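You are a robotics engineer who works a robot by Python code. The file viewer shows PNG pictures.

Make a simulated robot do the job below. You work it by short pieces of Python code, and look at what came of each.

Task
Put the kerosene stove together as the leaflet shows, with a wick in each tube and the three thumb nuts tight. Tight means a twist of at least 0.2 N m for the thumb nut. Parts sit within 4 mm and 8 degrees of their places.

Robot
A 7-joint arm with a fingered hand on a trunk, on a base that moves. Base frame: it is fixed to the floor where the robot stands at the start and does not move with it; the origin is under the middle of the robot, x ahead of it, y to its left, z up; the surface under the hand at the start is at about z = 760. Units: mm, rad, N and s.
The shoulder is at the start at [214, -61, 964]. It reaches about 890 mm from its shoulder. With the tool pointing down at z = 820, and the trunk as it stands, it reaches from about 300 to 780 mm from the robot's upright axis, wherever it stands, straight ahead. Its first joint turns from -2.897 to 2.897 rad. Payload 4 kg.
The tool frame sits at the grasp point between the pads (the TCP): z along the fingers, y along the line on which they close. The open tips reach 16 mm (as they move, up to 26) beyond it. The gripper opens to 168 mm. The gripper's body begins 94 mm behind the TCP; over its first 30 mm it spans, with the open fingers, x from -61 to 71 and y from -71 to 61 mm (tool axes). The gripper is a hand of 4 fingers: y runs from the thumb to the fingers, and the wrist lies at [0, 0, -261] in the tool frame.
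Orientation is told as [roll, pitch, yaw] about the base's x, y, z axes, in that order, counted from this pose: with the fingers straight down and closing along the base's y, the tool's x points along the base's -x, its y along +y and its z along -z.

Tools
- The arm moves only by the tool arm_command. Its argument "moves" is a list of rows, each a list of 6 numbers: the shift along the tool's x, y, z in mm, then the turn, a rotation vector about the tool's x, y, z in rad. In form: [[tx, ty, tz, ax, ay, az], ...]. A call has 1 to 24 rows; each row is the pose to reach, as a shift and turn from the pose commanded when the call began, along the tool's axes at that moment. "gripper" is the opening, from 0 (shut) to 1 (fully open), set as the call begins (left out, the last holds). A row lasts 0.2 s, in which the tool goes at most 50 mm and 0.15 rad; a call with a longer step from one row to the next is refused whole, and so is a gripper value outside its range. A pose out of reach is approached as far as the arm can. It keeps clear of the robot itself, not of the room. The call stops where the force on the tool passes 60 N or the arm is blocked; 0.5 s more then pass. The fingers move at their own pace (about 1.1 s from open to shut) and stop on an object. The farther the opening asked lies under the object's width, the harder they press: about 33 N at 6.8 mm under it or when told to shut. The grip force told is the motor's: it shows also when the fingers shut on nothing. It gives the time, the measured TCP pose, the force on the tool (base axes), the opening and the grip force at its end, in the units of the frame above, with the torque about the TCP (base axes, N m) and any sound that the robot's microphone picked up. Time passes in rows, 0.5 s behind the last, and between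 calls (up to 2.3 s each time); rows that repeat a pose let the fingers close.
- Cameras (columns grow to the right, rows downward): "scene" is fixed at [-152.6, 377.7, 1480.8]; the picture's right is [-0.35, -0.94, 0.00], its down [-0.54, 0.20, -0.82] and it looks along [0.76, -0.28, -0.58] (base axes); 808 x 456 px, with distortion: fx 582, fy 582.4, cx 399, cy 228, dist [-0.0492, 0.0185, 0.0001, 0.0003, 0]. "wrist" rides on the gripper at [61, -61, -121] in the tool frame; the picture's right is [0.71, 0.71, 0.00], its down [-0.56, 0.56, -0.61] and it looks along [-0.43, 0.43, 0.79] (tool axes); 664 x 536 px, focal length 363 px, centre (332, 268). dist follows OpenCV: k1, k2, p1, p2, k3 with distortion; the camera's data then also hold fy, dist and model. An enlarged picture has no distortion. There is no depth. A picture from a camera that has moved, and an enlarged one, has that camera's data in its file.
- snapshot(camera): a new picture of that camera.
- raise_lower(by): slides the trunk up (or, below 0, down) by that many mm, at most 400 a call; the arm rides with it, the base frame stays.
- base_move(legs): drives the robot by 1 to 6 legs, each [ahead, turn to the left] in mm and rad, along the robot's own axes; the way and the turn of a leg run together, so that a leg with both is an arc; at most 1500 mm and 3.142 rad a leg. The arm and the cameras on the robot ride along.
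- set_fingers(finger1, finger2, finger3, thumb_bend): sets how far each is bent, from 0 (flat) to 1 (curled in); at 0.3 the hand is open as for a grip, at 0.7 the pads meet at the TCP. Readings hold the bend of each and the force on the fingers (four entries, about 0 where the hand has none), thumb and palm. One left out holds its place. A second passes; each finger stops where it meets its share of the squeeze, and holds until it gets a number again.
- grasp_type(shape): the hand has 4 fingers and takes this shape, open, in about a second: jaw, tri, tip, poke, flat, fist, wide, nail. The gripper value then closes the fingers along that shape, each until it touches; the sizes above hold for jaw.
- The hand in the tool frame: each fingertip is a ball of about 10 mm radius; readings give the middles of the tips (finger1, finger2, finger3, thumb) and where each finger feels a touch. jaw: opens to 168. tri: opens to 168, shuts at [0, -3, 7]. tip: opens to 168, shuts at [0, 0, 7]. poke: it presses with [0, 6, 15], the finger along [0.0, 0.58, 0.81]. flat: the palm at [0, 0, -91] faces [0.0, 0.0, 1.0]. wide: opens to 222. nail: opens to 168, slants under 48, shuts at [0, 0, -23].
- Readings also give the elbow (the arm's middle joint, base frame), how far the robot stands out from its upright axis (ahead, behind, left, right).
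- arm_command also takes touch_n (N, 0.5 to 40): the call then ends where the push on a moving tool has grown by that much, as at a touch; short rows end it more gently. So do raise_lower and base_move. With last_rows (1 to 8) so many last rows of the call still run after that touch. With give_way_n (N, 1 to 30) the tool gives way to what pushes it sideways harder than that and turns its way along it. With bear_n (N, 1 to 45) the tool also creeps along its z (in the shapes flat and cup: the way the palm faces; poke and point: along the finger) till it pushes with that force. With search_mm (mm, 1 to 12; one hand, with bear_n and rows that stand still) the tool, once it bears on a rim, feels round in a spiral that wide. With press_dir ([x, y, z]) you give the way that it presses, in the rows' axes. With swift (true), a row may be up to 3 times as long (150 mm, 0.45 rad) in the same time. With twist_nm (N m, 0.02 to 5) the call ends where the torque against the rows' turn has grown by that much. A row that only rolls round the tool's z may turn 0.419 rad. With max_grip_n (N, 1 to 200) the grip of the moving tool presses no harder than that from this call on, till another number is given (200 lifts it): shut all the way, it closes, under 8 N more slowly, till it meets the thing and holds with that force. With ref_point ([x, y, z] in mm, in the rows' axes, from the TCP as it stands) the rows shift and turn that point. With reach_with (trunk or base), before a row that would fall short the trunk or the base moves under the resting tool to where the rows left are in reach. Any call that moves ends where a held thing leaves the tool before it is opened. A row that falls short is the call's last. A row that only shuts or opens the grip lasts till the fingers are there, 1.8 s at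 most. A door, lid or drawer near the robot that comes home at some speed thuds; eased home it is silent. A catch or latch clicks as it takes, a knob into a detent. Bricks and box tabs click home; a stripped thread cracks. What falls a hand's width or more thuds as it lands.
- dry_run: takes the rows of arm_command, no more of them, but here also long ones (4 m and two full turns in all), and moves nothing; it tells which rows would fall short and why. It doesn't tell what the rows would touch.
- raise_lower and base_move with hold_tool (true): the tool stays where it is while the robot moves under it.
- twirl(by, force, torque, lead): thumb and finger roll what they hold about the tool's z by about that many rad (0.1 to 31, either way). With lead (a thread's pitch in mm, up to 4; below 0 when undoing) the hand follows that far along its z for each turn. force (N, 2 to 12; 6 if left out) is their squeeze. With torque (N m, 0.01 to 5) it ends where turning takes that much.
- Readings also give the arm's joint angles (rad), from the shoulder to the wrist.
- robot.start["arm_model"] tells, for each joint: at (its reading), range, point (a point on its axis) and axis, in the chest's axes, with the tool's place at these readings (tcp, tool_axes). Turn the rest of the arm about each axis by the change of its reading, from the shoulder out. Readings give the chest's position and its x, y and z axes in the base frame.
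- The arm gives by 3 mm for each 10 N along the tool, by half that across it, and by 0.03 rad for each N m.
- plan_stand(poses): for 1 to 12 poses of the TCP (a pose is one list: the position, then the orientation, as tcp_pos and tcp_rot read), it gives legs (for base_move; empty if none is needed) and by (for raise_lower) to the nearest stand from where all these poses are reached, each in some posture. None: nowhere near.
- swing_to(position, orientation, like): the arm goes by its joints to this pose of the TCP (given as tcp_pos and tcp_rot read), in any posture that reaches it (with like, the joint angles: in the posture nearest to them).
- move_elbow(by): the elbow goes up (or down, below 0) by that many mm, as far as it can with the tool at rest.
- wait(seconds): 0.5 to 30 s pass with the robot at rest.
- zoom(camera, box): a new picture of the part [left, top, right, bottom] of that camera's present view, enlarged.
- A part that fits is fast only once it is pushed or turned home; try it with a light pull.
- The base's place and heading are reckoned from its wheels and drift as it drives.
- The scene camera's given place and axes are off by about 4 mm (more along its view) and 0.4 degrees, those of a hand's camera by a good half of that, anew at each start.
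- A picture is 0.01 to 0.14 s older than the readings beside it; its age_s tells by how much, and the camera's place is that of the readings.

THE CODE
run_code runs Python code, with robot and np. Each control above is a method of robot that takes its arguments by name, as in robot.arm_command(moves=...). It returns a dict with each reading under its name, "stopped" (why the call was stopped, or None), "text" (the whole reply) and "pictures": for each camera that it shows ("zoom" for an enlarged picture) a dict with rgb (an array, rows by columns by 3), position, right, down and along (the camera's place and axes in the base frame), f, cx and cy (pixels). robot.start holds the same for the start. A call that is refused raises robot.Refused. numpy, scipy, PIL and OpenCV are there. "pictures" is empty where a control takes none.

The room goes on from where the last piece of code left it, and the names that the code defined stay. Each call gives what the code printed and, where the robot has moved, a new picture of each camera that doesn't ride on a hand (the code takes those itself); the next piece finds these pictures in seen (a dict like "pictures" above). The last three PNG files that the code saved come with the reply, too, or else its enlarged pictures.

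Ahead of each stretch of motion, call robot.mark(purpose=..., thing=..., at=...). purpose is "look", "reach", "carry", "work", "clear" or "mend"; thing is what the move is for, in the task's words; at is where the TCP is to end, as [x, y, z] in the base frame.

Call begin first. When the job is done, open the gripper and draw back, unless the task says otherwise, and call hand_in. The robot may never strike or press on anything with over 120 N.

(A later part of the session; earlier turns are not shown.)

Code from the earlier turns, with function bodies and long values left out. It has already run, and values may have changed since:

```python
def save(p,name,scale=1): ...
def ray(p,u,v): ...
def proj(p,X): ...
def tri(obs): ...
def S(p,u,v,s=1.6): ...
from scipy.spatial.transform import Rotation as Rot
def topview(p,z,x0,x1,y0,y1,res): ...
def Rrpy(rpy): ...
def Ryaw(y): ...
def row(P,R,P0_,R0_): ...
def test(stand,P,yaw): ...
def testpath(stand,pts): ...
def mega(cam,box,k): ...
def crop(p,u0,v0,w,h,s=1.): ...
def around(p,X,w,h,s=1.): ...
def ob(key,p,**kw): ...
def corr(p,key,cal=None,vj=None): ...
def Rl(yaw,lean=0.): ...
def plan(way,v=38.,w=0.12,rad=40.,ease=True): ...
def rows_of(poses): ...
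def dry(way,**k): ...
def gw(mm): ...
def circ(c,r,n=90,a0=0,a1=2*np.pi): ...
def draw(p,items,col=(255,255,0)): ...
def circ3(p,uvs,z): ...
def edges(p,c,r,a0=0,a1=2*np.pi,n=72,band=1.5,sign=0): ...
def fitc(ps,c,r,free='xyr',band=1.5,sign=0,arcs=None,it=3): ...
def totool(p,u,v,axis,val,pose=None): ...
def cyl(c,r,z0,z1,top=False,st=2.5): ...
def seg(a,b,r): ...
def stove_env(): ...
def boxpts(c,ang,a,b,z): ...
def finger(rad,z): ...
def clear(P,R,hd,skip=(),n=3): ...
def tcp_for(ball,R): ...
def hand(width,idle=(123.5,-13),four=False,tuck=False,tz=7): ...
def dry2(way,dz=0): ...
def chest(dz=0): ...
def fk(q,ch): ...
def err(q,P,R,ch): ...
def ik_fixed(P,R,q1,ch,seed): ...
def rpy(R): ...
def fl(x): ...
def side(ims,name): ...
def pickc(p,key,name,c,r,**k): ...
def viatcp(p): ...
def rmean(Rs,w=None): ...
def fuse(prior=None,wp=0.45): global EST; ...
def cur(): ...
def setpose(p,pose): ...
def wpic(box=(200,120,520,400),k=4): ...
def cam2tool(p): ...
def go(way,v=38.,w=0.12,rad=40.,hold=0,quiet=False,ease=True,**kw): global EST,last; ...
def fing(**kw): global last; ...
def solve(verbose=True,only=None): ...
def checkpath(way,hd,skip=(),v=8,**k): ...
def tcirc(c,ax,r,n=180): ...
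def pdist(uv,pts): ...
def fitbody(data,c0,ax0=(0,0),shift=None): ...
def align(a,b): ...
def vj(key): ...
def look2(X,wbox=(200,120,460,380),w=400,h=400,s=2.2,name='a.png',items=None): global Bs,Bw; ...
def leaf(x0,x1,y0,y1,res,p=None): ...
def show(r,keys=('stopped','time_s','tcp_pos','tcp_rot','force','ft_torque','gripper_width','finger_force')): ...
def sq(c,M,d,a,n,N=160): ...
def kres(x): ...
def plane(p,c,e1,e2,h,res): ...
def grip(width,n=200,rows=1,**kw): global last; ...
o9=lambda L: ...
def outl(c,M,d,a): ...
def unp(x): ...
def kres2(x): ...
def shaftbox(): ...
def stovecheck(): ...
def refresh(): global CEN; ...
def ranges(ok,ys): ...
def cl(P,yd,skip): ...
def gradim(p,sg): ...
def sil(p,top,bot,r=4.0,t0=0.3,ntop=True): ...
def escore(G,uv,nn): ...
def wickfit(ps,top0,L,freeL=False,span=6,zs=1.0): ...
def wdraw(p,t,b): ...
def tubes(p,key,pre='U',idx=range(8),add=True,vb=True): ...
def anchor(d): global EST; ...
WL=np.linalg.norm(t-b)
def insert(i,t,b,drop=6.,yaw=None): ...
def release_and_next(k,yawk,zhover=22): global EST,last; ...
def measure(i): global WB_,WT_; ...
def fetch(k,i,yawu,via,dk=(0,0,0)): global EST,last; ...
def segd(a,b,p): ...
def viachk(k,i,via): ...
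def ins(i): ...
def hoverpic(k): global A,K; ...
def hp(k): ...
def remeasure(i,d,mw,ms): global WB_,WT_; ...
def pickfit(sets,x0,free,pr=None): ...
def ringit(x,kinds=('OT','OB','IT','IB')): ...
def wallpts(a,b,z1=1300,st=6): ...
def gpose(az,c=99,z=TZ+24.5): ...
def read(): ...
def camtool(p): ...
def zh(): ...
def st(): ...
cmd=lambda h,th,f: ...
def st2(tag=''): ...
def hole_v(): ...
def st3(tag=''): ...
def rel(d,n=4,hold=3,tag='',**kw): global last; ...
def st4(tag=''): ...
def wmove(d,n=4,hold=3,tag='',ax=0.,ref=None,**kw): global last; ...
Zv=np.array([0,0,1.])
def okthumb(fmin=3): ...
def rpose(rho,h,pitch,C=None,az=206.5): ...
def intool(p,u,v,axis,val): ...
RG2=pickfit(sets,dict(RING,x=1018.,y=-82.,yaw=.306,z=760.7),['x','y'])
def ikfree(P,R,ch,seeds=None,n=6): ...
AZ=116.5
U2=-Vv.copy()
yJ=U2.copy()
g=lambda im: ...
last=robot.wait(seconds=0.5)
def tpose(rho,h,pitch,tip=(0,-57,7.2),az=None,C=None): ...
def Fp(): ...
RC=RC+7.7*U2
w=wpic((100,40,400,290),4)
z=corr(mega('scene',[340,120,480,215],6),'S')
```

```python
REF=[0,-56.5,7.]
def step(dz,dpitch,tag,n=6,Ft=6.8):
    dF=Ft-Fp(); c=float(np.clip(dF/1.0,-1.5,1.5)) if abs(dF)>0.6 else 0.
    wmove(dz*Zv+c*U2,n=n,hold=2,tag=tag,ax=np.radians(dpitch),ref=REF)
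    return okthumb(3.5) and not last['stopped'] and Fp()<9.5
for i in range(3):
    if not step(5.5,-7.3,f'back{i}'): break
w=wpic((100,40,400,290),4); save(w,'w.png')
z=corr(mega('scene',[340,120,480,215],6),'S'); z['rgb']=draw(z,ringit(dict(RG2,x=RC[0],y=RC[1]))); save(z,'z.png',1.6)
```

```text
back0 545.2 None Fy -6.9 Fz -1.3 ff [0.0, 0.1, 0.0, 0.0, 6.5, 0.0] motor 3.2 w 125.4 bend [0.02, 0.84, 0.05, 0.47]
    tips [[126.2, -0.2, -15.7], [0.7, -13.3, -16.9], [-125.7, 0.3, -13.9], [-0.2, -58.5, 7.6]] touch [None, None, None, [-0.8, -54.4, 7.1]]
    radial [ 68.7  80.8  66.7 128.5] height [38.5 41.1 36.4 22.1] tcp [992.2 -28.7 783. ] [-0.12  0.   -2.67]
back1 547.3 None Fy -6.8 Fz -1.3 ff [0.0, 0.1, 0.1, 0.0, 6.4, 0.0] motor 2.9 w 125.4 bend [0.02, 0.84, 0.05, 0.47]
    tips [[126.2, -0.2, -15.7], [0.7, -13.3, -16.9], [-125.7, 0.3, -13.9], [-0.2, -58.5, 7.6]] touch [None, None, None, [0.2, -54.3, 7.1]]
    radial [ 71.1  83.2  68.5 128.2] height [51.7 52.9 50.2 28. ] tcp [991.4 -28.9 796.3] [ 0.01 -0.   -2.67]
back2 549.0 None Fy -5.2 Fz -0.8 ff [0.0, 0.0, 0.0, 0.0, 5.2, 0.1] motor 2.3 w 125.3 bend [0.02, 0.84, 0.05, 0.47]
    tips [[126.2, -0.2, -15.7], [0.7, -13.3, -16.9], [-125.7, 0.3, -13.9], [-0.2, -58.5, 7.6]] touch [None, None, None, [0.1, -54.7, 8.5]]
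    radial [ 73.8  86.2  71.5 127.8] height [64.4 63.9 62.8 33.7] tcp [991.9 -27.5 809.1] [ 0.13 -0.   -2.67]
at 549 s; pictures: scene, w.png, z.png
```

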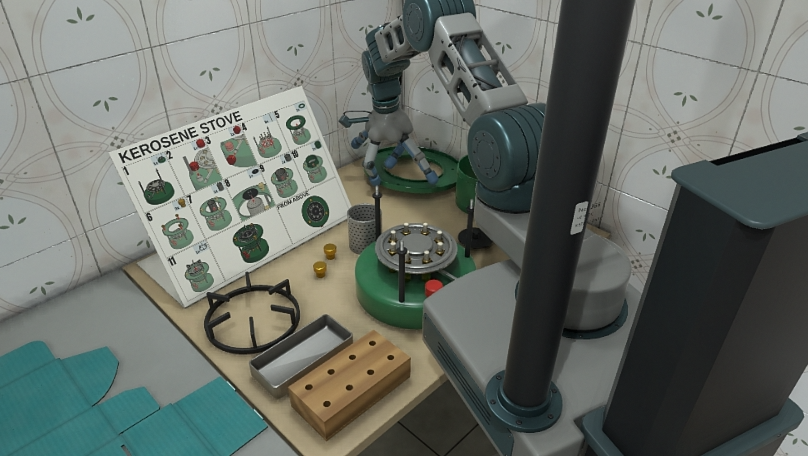

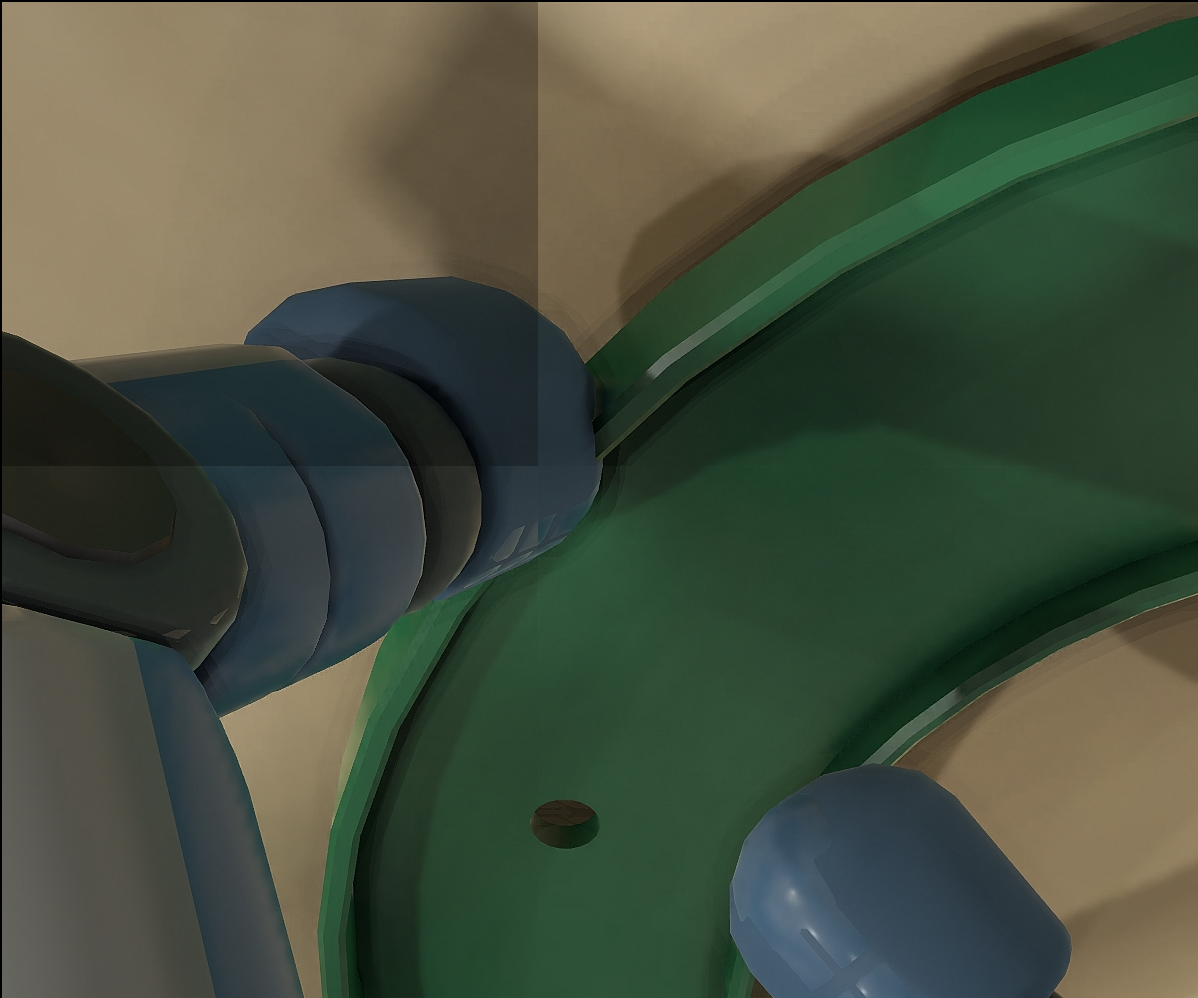

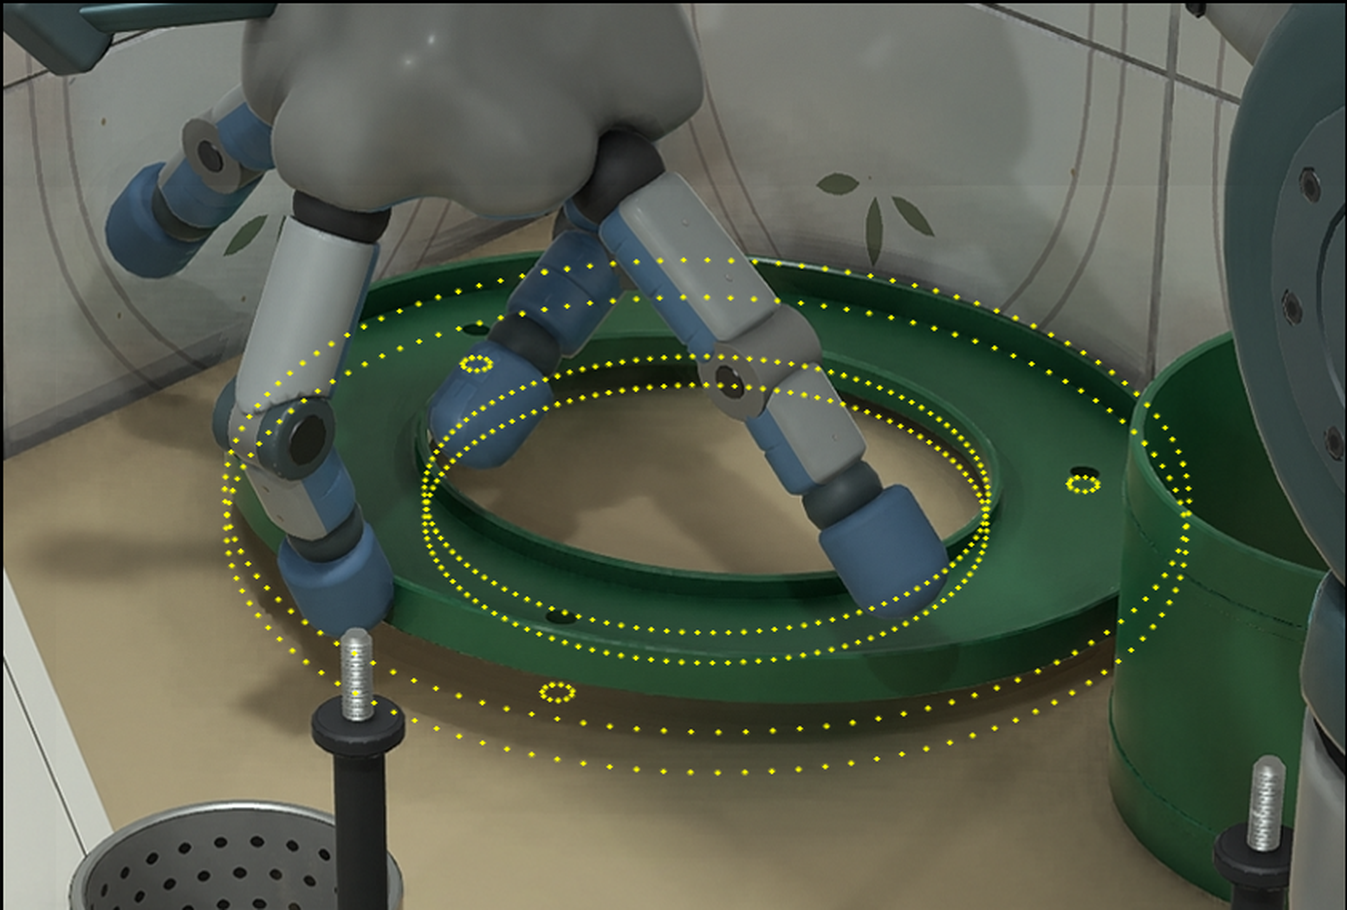

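```python
from scipy.ndimage import map_coordinates, gaussian_filter
def greenness(p):
    a=gaussian_filter(p['rgb'].astype(float),(1,1,0)); R_,G,B=a[...,0],a[...,1],a[...,2]
    return (G-R_)/(G+R_+6), (B-G)/(B+G+6)
def ringM(x): return Rot.from_rotvec([x.get('ax',0),x.get('ay',0),0]).as_matrix(),np.array([x['x'],x['y'],x['z']])
def sil(p,x,band,n=160):
    g,bl=p.setdefault('_g',greenness(p)); M,C=ringM(x); out=[]; H_,W_=g.shape
    for a in np.linspace(0,2*np.pi,n,endpoint=False):
        e=np.array([np.cos(a),np.sin(a),0]); t=np.array([-e[1],e[0],0])
        for r,h,sg,nm in ((x['Ro'],x['ho'],1,'O'),(x['Ri'],x['hi'],-1,'I')):
            X=[C+M@(r*e+[0,0,hh]) for hh in (0,h)]
            if min((XX-p['position'])@p['along'] for XX in X)<20: continue
            uv=[proj(p,XX) for XX in X]; tt=proj(p,X[0]+M@t)-uv[0]; nn=np.array([-tt[1],tt[0]]); nn/=np.linalg.norm(nn)
            if (proj(p,X[0]+sg*M@e)-uv[0])@nn<0: nn=-nn
            k=int((uv[1]-uv[0])@nn>0); u=uv[k]; sc=p['f']/((X[k]-p['position'])@p['along'])
            s=np.arange(-band*sc-3,band*sc+3,.5); q=u+s[:,None]*nn
            if q.min()<3 or q[:,0].max()>W_-4 or q[:,1].max()>H_-4: continue
            v=map_coordinates(g,[q[:,1],q[:,0]],order=1); b=map_coordinates(bl,[q[:,1],q[:,0]],order=1)
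            if b.max()>0.0 or v[:4].mean()<0.13 or v[-4:].mean()>0.0: continue
            th=(v[-4:].mean()+min(v[:4].mean(),.3))/2; idx=np.where((v[:-1]>=th)&(v[1:]<th))[0]
            if len(idx)!=1: continue
            i=idx[0]; ss=s[i]+.5*(v[i]-th)/(v[i]-v[i+1]); out.append((nm+'BT'[k],tuple(u+ss*nn)))
    return out
def autofit(ps,x,free=('x','y','z','ax','ay'),bands=(4,2.5,1.5),extra=()):
    import io,contextlib
    for bnd in bands:
        sets=list(extra); ns=[]
        for p in ps:
            S=sil(p,x,bnd); ns.append(len(S))
            sets+=[(p,k,[uv for kk,uv in S if kk==k]) for k in ('OT','OB','IT','IB')]
        f=io.StringIO()
        with contextlib.redirect_stdout(f): x=pickfit(sets,x,list(free))
    print(ns,f.getvalue().strip()); return x
def inring(x,pts=None):
    P,R=cur(); M,C=ringM(x); out=[]
    for t in (last['fingertips'] if pts is None else pts):
        q=M.T@(P+R@np.array(t,float)-C); out.append((round(float(np.hypot(*q[:2])),1),round(float(q[2]),1)))
    zt=M.T@R[:,2]; yt=M.T@R[:,1]; xt=M.T@R[:,0]
    print('tips (rho,h)',out,'delta',np.degrees(np.arcsin(-yt[2])).round(1),'roll',np.degrees(np.arcsin(xt[2])).round(1),'tilt',np.degrees(np.hypot(x.get('ax',0),x.get('ay',0))).round(1),'lowest',round(C[2]-760.7-x['Ro']*np.hypot(x.get('ax',0),x.get('ay',0)),1))
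def look(x,scene=False,name='w.png',**k):
    w=corr(wpic((0,0,664,536),2),'Wx'); ps=[w]
    if scene: ps.append(corr(mega('scene',scene,6),'S'))
    x=autofit(ps,x,**k); inring(x); v=dict(w); v['rgb']=draw(w,ringit(x)); save(v,name)
    if scene: v=dict(ps[1]); v['rgb']=draw(v,ringit(x)); save(v,'z.png',1.4)
    global WL; WL=ps
    return x
th=np.radians(5.9); rv=th*np.cross(-U2,Zv)*1.0
RT=dict(RG2,x=RC[0],y=RC[1],z=760.7+124.7*np.sin(th),ax=rv[0],ay=rv[1]); M,C=ringM(RT); print((C+M@(-124.7*U2))[2]-760.7)
RT=look(RT,scene=[340,120,480,215])
```

```text
25.636458674739288
[159, 123] {'x': (1022.699, 0.059), 'y': (-91.513, 0.064), 'z': (771.971, 0.059), 'ax': (0.09, 0.001), 'ay': (0.044, 0.001)} rms 0.42
tips (rho,h) [(149.7, 44.8), (91.2, 43.2), (146.3, 43.7), (129.6, 9.1)] delta -13.2 roll -0.1 tilt 5.7 lowest -1.2
at 549 s; pictures: w.png, z.png
```

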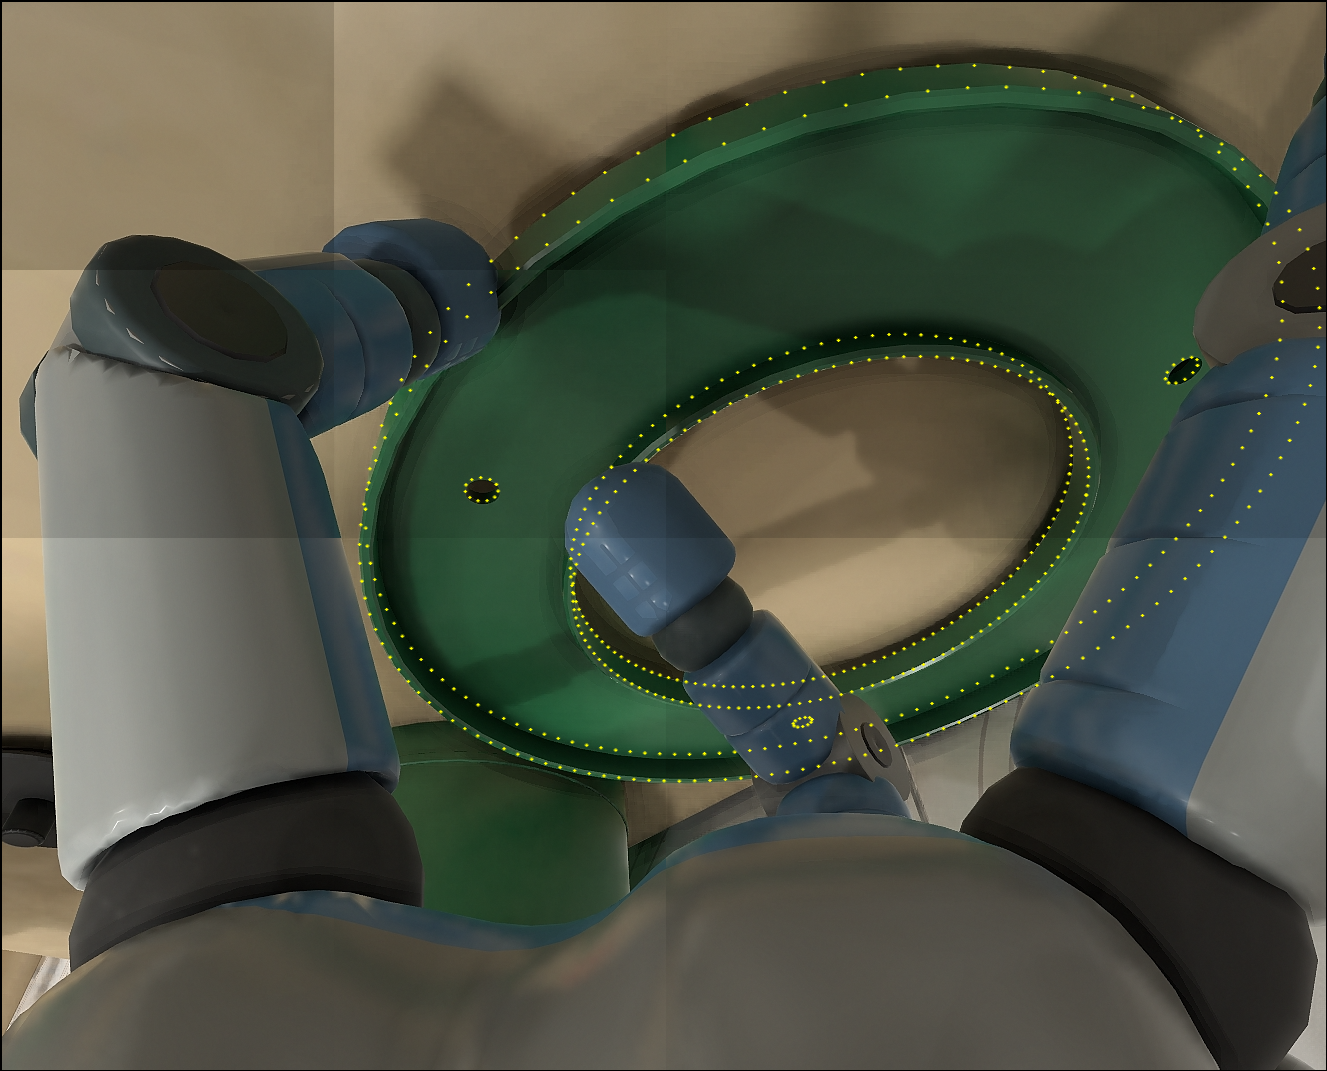

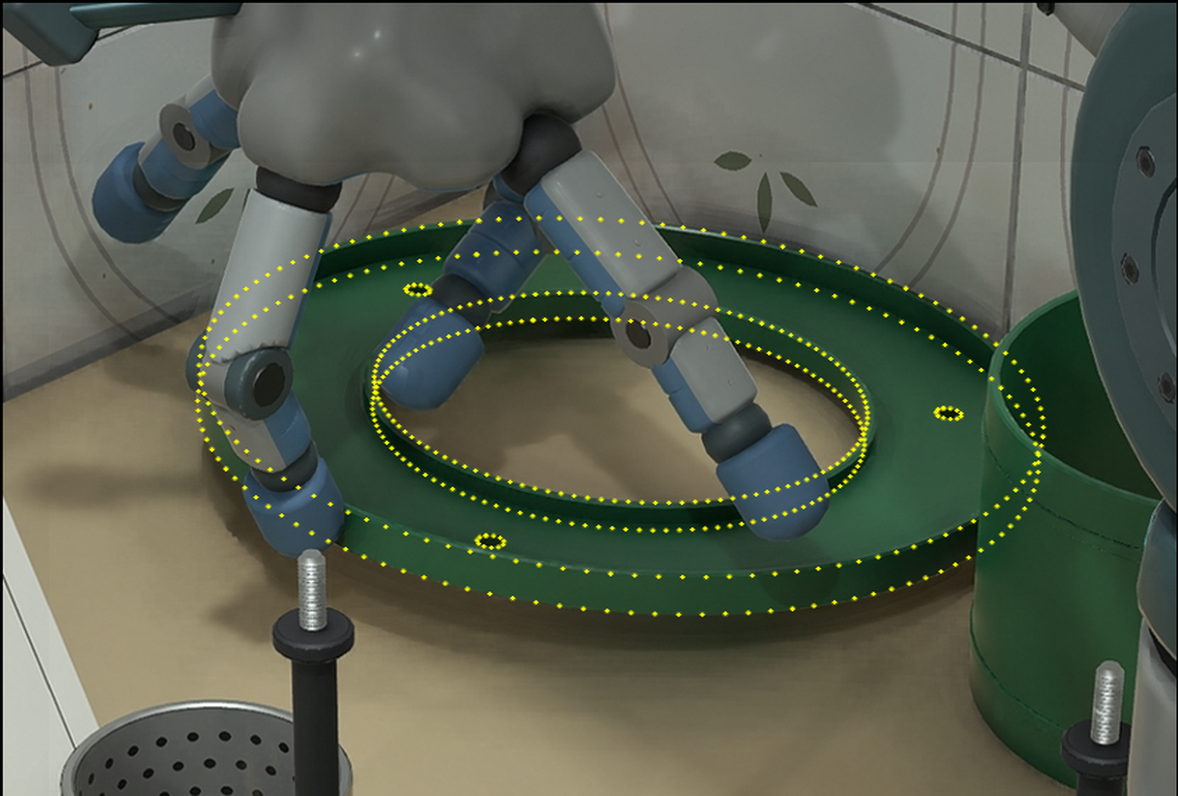

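```python
wmove(1.3*U2,n=2,hold=0,tag='firm')
last=robot.set_fingers(finger2=0.70); 
for i in range(6):
    if last['fingertips'][1][1]>8: break
    last=robot.wait(seconds=0.5)
st4('f2')
P,R=cur(); t=P+R@np.array(REF)
for pt in (17,18,19,20):
    Pq,Rq=tpose(126,33,pt,REF); print(pt,end=' '); dry([(Pq,Rq)])
if okthumb(4) and last['fingertips'][1][1]>7:
    for i in range(2):
        if not step(0,7.5,f'fwd{i}'): break
RT=look(RT)
```

```text
firm 549.6 None Fy -5.5 Fz -1.1 ff [0.1, 0.0, 0.0, 0.1, 5.6, 0.1] motor 2.7 w 125.4 bend [0.02, 0.84, 0.05, 0.47]
    tips [[126.2, -0.2, -15.7], [0.7, -13.3, -16.9], [-125.7, 0.3, -13.9], [-0.2, -58.5, 7.6]] touch [None, None, None, [-0.2, -53.8, 7.2]]
    radial [ 73.5  85.7  70.8 127.3] height [64.2 63.9 62.9 33.7] tcp [992.4 -27.8 809.1] [ 0.13 -0.   -2.67]
f2 553.5 None Fy -5.8 Fz -0.8 ff [0.1, 0.1, 0.0, 0.0, 5.0, 0.0] motor 2.2 w 125.2 bend [0.02, 0.7, 0.05, 0.47]
    tips [[126.2, -0.2, -15.7], [0.1, 9.7, 5.8], [-125.7, 0.3, -13.9], [0.0, -58.0, 6.1]] touch [None, None, None, [-0.9, -53.4, 7.5]]
    radial [ 73.5  59.9  70.8 127. ] height [64.2 44.4 62.9 35.3] tcp [992.4 -27.8 809.1] [ 0.13 -0.   -2.67]
17 every row is in reach
18 every row is in reach
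19 every row is in reach
20 every row is in reach
fwd0 555.3 None Fy -8.1 Fz -1.0 ff [0.0, 0.0, 0.0, 0.1, 7.5, 0.1] motor 3.7 w 125.2 bend [0.02, 0.7, 0.05, 0.47]
    tips [[126.2, -0.2, -15.7], [0.1, 9.7, 5.8], [-125.7, 0.3, -13.9], [0.0, -57.5, 7.2]] touch [None, None, None, [0.1, -54.9, 7.4]]
    radial [ 69.4  58.7  67.4 125.9] height [57.8 36.3 56.  34.7] tcp [992.9 -29.6 802.3] [ 0.   -0.   -2.67]
fwd1 557.0 None Fy -7.5 Fz -0.7 ff [0.1, 0.0, 0.1, 0.0, 6.6, 0.1] motor 3.2 w 125.2 bend [0.02, 0.7, 0.05, 0.47]
    tips [[126.2, -0.2, -15.7], [0.1, 9.7, 5.8], [-125.7, 0.3, -13.9], [0.0, -57.5, 7.2]] touch [None, None, None, [0.2, -53.7, 7.5]]
    radial [ 66.4  58.4  64.6 125.3] height [50.1 27.9 49.  34.6] tcp [993.1 -30.7 795. ] [-0.12 -0.   -2.67]
[130] {'x': (1023.025, 0.072), 'y': (-92.612, 0.092), 'z': (771.006, 0.151), 'ax': (0.084, 0.001), 'ay': (0.048, 0.002)} rms 0.57
tips (rho,h) [(145.6, 33.2), (61.2, 11.3), (142.9, 31.0), (128.4, 11.4)] delta 1.4 roll 0.1 tilt 5.6 lowest -1.8
at 557 s; pictures: scene, w.png
```

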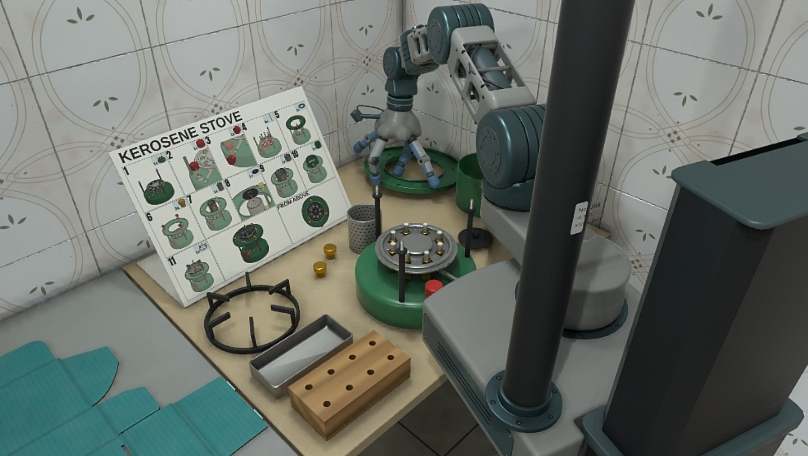

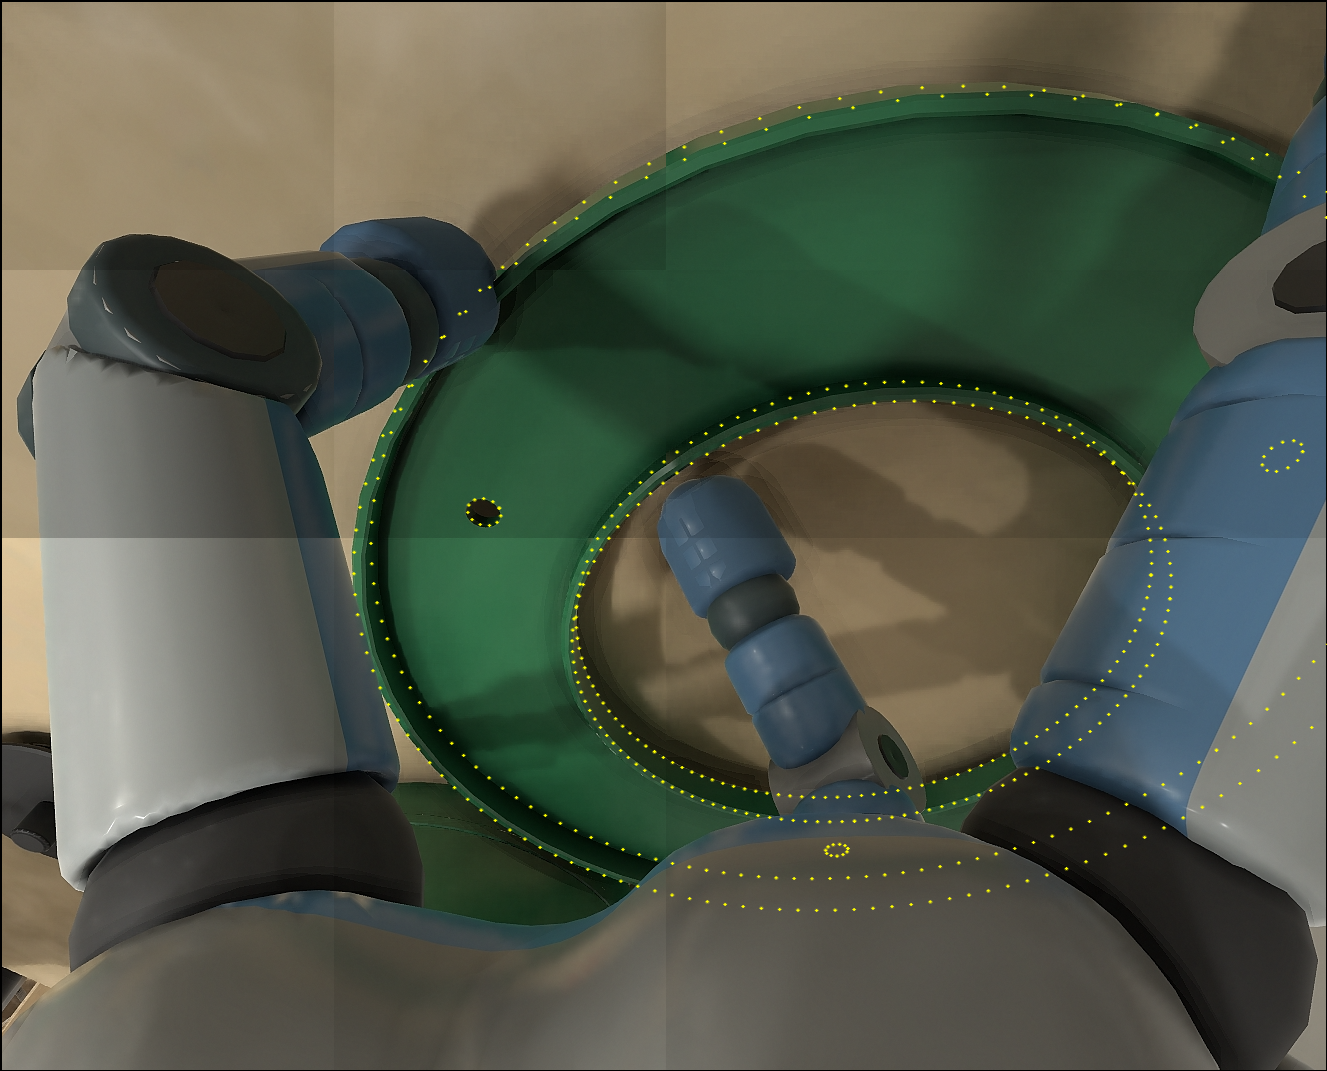

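```python
for i in range(2):
    if not step(0.8,6.6,f'fwd{i+2}',Ft=7.0): break
RT=look(RT,scene=[340,120,480,215])
for pt in (21,22,23):
    Pq,Rq=tpose(125,37,pt,REF); print(pt,end=' '); dry([(Pq,Rq)])
```

```text
fwd2 559.1 None Fy -7.2 Fz -0.9 ff [0.0, 0.0, 0.1, 0.0, 6.5, 0.0] motor 3.0 w 125.2 bend [0.02, 0.7, 0.05, 0.47]
    tips [[126.2, -0.2, -15.7], [0.1, 9.7, 5.8], [-125.7, 0.3, -13.9], [0.0, -57.5, 7.2]] touch [None, None, None, [0.0, -54.6, 5.3]]
    radial [ 66.6  61.   64.5 126.7] height [43.8 21.5 43.7 35.8] tcp [991.7 -29.5 789.6] [-0.24 -0.01 -2.67]
fwd3 560.9 None Fy -8.0 Fz -1.2 ff [0.0, 0.1, 0.0, 0.0, 8.1, 0.1] motor 4.1 w 125.6 bend [0.02, 0.7, 0.05, 0.47]
    tips [[126.2, -0.2, -15.7], [0.1, 9.7, 5.8], [-125.7, 0.3, -13.9], [0.0, -57.5, 7.2]] touch [None, None, None, [0.0, -55.2, 5.7]]
    radial [ 65.   60.5  62.6 125.2] height [38.6 15.5 37.5 33.7] tcp [990.8 -31.  784.1] [-0.29 -0.   -2.67]
[86, 133] {'x': (1021.959, 0.072), 'y': (-92.129, 0.045), 'z': (770.428, 0.062), 'ax': (0.081, 0.001), 'ay': (0.038, 0.001)} rms 0.43
tips (rho,h) [(142.8, 22.0), (61.3, -0.2), (142.0, 21.9), (127.3, 12.1)] delta 11.7 roll -0.4 tilt 5.1 lowest -1.5
21 would fall short: row 1 (row 1: the arm can't take that pose from this posture; short by 3.0 mm and 0.07 rad; no clear posture reaches the last pose from here; it does with the base 100.0 mm ahead and 0.0 to the left; it does with the tool turned by [0.105, -0.227, -0.087] rad about the base axes; with reach_with the robot looks for a place from which the rows are in reach)
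22 would fall short: row 1 (row 1: the arm can't take that pose from this posture; short by 3.0 mm and 0.087 rad; no clear posture reaches the last pose from here; it does with the base 100.0 mm ahead and 0.0 to the left; it does with the tool turned by [0.105, -0.209, -0.105] rad about the base axes; with reach_with the robot looks for a place from which the rows are in reach)
23 would fall short: row 1 (row 1: the arm can't take that pose from this posture; short by 4.0 mm and 0.105 rad; no clear posture reaches the last pose from here; it does with the base 100.0 mm ahead and 0.0 to the left; it does with the tool turned by [0.105, -0.209, -0.105] rad about the base axes; with reach_with the robot looks for a place from which the rows are in reach)
at 561 s; pictures: scene, w.png, z.png
```

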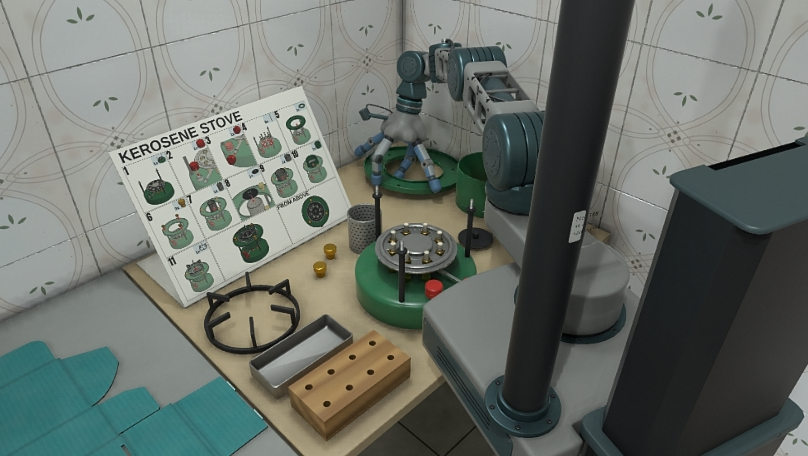

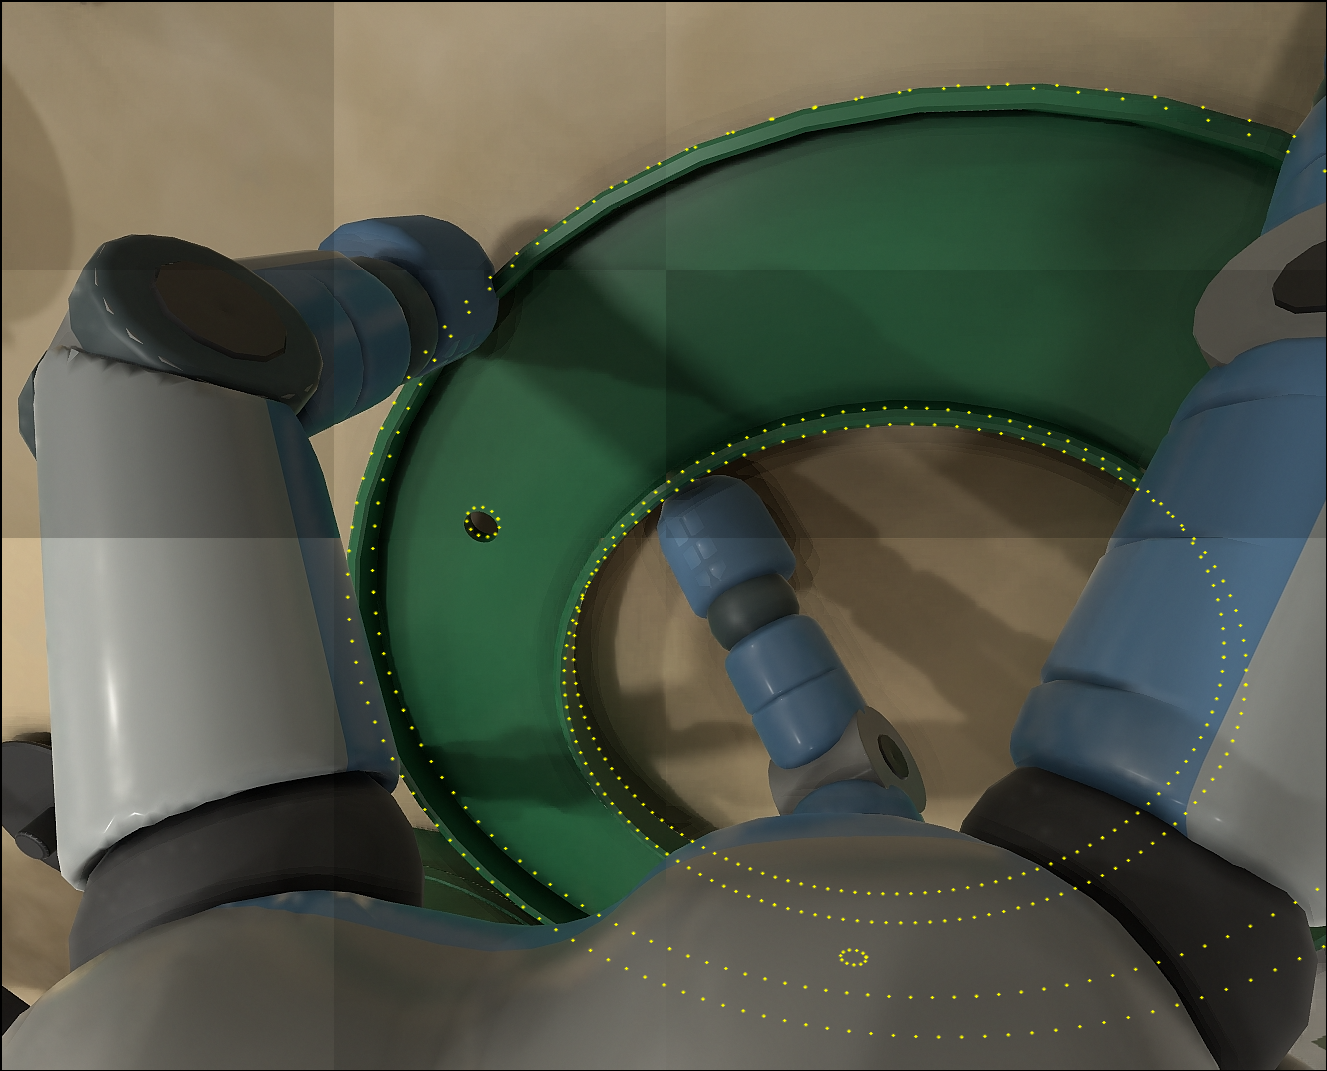

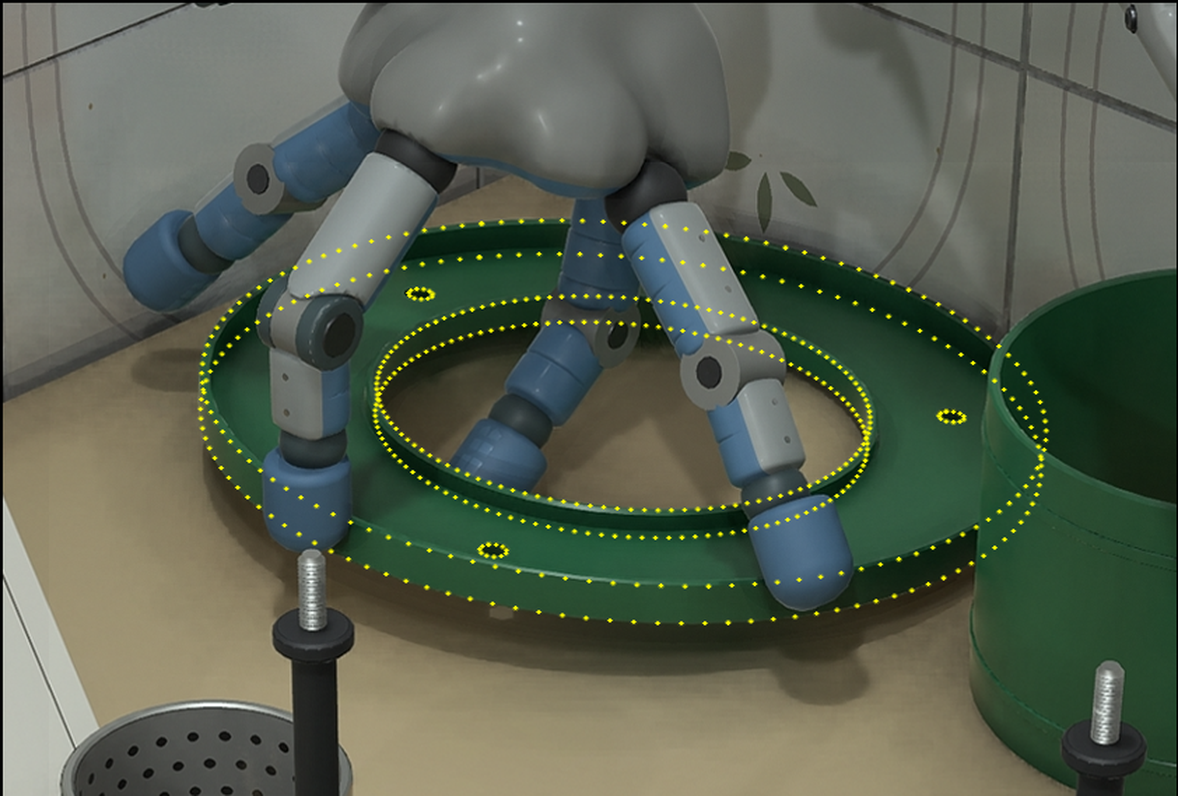

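```python
q0=np.array(last['joint angles']); print(q0,last['tcp_rot'],last['elbow'],last['chest position'])
P,R=cur(); T0=P+R@np.array(REF)
def lean(pitch,roll,az=None,T=None):
    R=Ryaw(np.radians(AZ if az is None else az)-np.pi*1.5)@Rot.from_rotvec([np.radians(pitch),0,0]).as_matrix()@Rot.from_rotvec([0,np.radians(roll),0]).as_matrix()
    return (T0 if T is None else T)-R@np.array(REF),R
for roll in (0,3,5,7):
    out=[]
    for pt in (15,17,19,21,23,25):
        Pq,Rq=lean(pt,roll); e,q=ikfree(Pq,Rq,chest(),n=1); out.append(f'{pt}:{e:.0f}(J5 {q[4]:.2f},J4 {q[3]:.2f})')
    print(roll,(Pq-261*Rq[:,2]).round(0),*out)
print(robot.dry_run(moves=[[0,0,0,0,0,0]])['text'][:300])
for rx in (-0.03,0.0,0.02,0.04,0.06): print(rx,robot.dry_run(moves=[[0,0,0,rx,0,0]])['text'][:140].replace('\n',' '))
```

```text
[ 0.11  0.13  1.35  0.62 -0.82  1.25  1.71] [-0.295, -0.003, -2.669] [766.6, -116.5, 1107.4] [279.2, -72.6, 1082.6]
0 [1039. -128. 1013.] 15:0(J5 -0.79,J4 0.58) 17:0(J5 -0.72,J4 0.73) 19:4(J5 -0.86,J4 0.64) 21:9(J5 -0.90,J4 0.64) 23:15(J5 -0.94,J4 0.65) 25:20(J5 -0.97,J4 0.66)
3 [1026. -134. 1012.] 15:0(J5 -0.71,J4 0.66) 17:0(J5 -0.90,J4 0.54) 19:0(J5 -0.94,J4 0.58) 21:1(J5 -0.93,J4 0.63) 23:6(J5 -0.96,J4 0.64) 25:11(J5 -1.00,J4 0.64)
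5 [1018. -138. 1012.] 15:0(J5 -0.70,J4 0.57) 17:0(J5 -0.77,J4 0.69) 19:0(J5 -0.66,J4 0.95) 21:0(J5 -0.82,J4 0.79) 23:0(J5 -0.98,J4 0.63) 25:5(J5 -1.01,J4 0.63)
7 [1009. -142. 1011.] 15:0(J5 -0.46,J4 1.19) 17:0(J5 -0.77,J4 0.70) 19:0(J5 -0.76,J4 0.68) 21:0(J5 -0.69,J4 0.99) 23:0(J5 -0.84,J4 0.83) 25:0(J5 -0.96,J4 0.70)
every row is in reach
fingertips at the last pose, as now bent (base frame): [[1105.0, 16.0, 799.0], [994.0, -43.0, 777.0], [881.0, -96.0, 799.0], [965.0, 15.0, 796.0]]
-0.03 every row is in reach fingertips at the last pose, as now bent (base frame): [[1105.0, 16.0, 800.0], [994.0, -43.0, 777.0], [881.0, -96.0, 7
0.0 every row is in reach fingertips at the last pose, as now bent (base frame): [[1105.0, 16.0, 799.0], [994.0, -43.0, 777.0], [881.0, -96.0, 7
0.02 every row is in reach fingertips at the last pose, as now bent (base frame): [[1105.0, 16.0, 799.0], [994.0, -43.0, 777.0], [881.0, -97.0, 7
0.04 every row is in reach fingertips at the last pose, as now bent (base frame): [[1106.0, 15.0, 799.0], [994.0, -42.0, 777.0], [881.0, -97.0, 7
0.06 would fall short: row 1 (row 1: the arm can't take that pose from this posture; short by 1.0 mm and 0.052 rad; no clear posture reaches the
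at 561 s; pictures: scene
```

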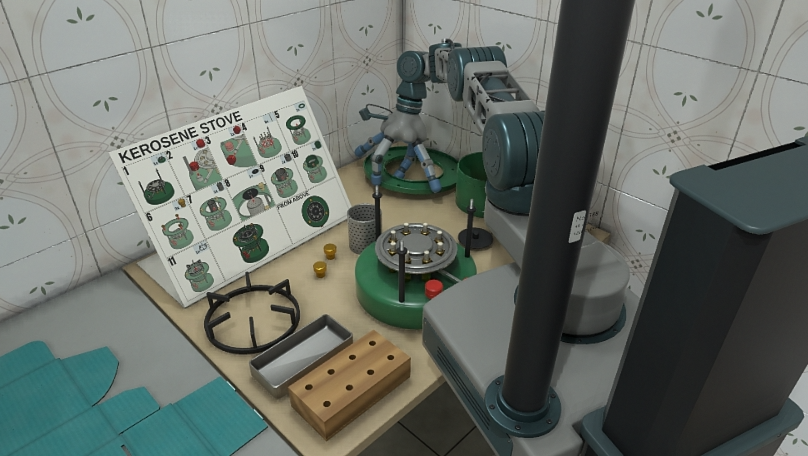

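```python
last=robot.set_fingers(finger3=0.0); last=robot.wait(seconds=1.0); st4('f3')
def turn(drot,dw=(0,0,0),n=6,hold=2,tag='',ref=None,**kw):
    global last
    P,R=cur(); r=np.r_[R.T@np.array(dw,float),drot]
    last=robot.arm_command(moves=[[float(x) for x in r*(i+1)/n] for i in range(n)]+[[float(x) for x in r]]*hold,ref_point=[float(x) for x in (REF if ref is None else ref)],**kw); fuse(None); st4(tag)
turn(np.radians([1.0,3.5,0]),dw=-0.6*U2,tag='roll')
if okthumb(4) and Fp()<9.3:
    turn(np.radians([3.5,2.0,0]),dw=1.0*Zv+(0 if Fp()>6 else 0.8)*U2,tag='lean')
RT=look(RT,scene=[340,120,480,215])
```

```text
f3 563.0 None Fy -8.9 Fz -0.6 ff [0.1, 0.1, 0.0, 0.1, 8.7, 0.0] motor 4.5 w 125.6 bend [0.02, 0.7, 0.05, 0.47]
    tips [[126.2, -0.2, -15.7], [0.1, 9.7, 5.8], [-125.7, 0.3, -13.9], [0.1, -59.4, 7.0]] touch [None, None, None, [-0.1, -55.2, 6.0]]
    radial [ 65.   60.5  62.6 127. ] height [38.6 15.5 37.5 34.4] tcp [990.8 -31.  784.1] [-0.29 -0.   -2.67]
roll 564.7 None Fy -8.6 Fz -1.2 ff [0.0, 0.1, 0.0, 0.0, 8.4, 0.0] motor 3.6 w 125.2 bend [0.02, 0.7, 0.05, 0.47]
    tips [[126.2, -0.2, -15.7], [0.1, 9.7, 5.8], [-125.7, 0.3, -13.9], [0.1, -57.7, 6.2]] touch [None, None, None, [0.0, -53.9, 5.7]]
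    radial [ 63.2  62.2  66.7 126.4] height [44.3 14.3 29.4 34.9] tcp [988.7 -30.4 783. ] [-0.32  0.05 -2.69]
lean 566.5 None Fy -9.4 Fz -0.2 ff [0.1, 0.0, 0.1, 0.1, 9.0, 0.2] motor 4.7 w 125.2 bend [0.02, 0.7, 0.05, 0.47]
    tips [[126.2, -0.2, -15.7], [0.1, 9.7, 5.8], [-125.7, 0.3, -13.9], [0.1, -57.7, 6.2]] touch [None, None, None, [0.4, -54.0, 5.6]]
    radial [ 62.5  63.9  68.  126.7] height [45.3 11.1 22.1 35.6] tcp [988.2 -29.3 780.2] [-0.38  0.09 -2.7 ]
[70, 126] {'x': (1020.971, 0.084), 'y': (-91.824, 0.044), 'z': (771.004, 0.068), 'ax': (0.083, 0.001), 'ay': (0.039, 0.001)} rms 0.37
tips (rho,h) [(139.2, 28.4), (63.4, -5.6), (145.0, 5.4), (128.2, 13.1)] delta 16.5 roll 4.8 tilt 5.2 lowest -1.1
at 567 s; pictures: scene, w.png, z.png
```

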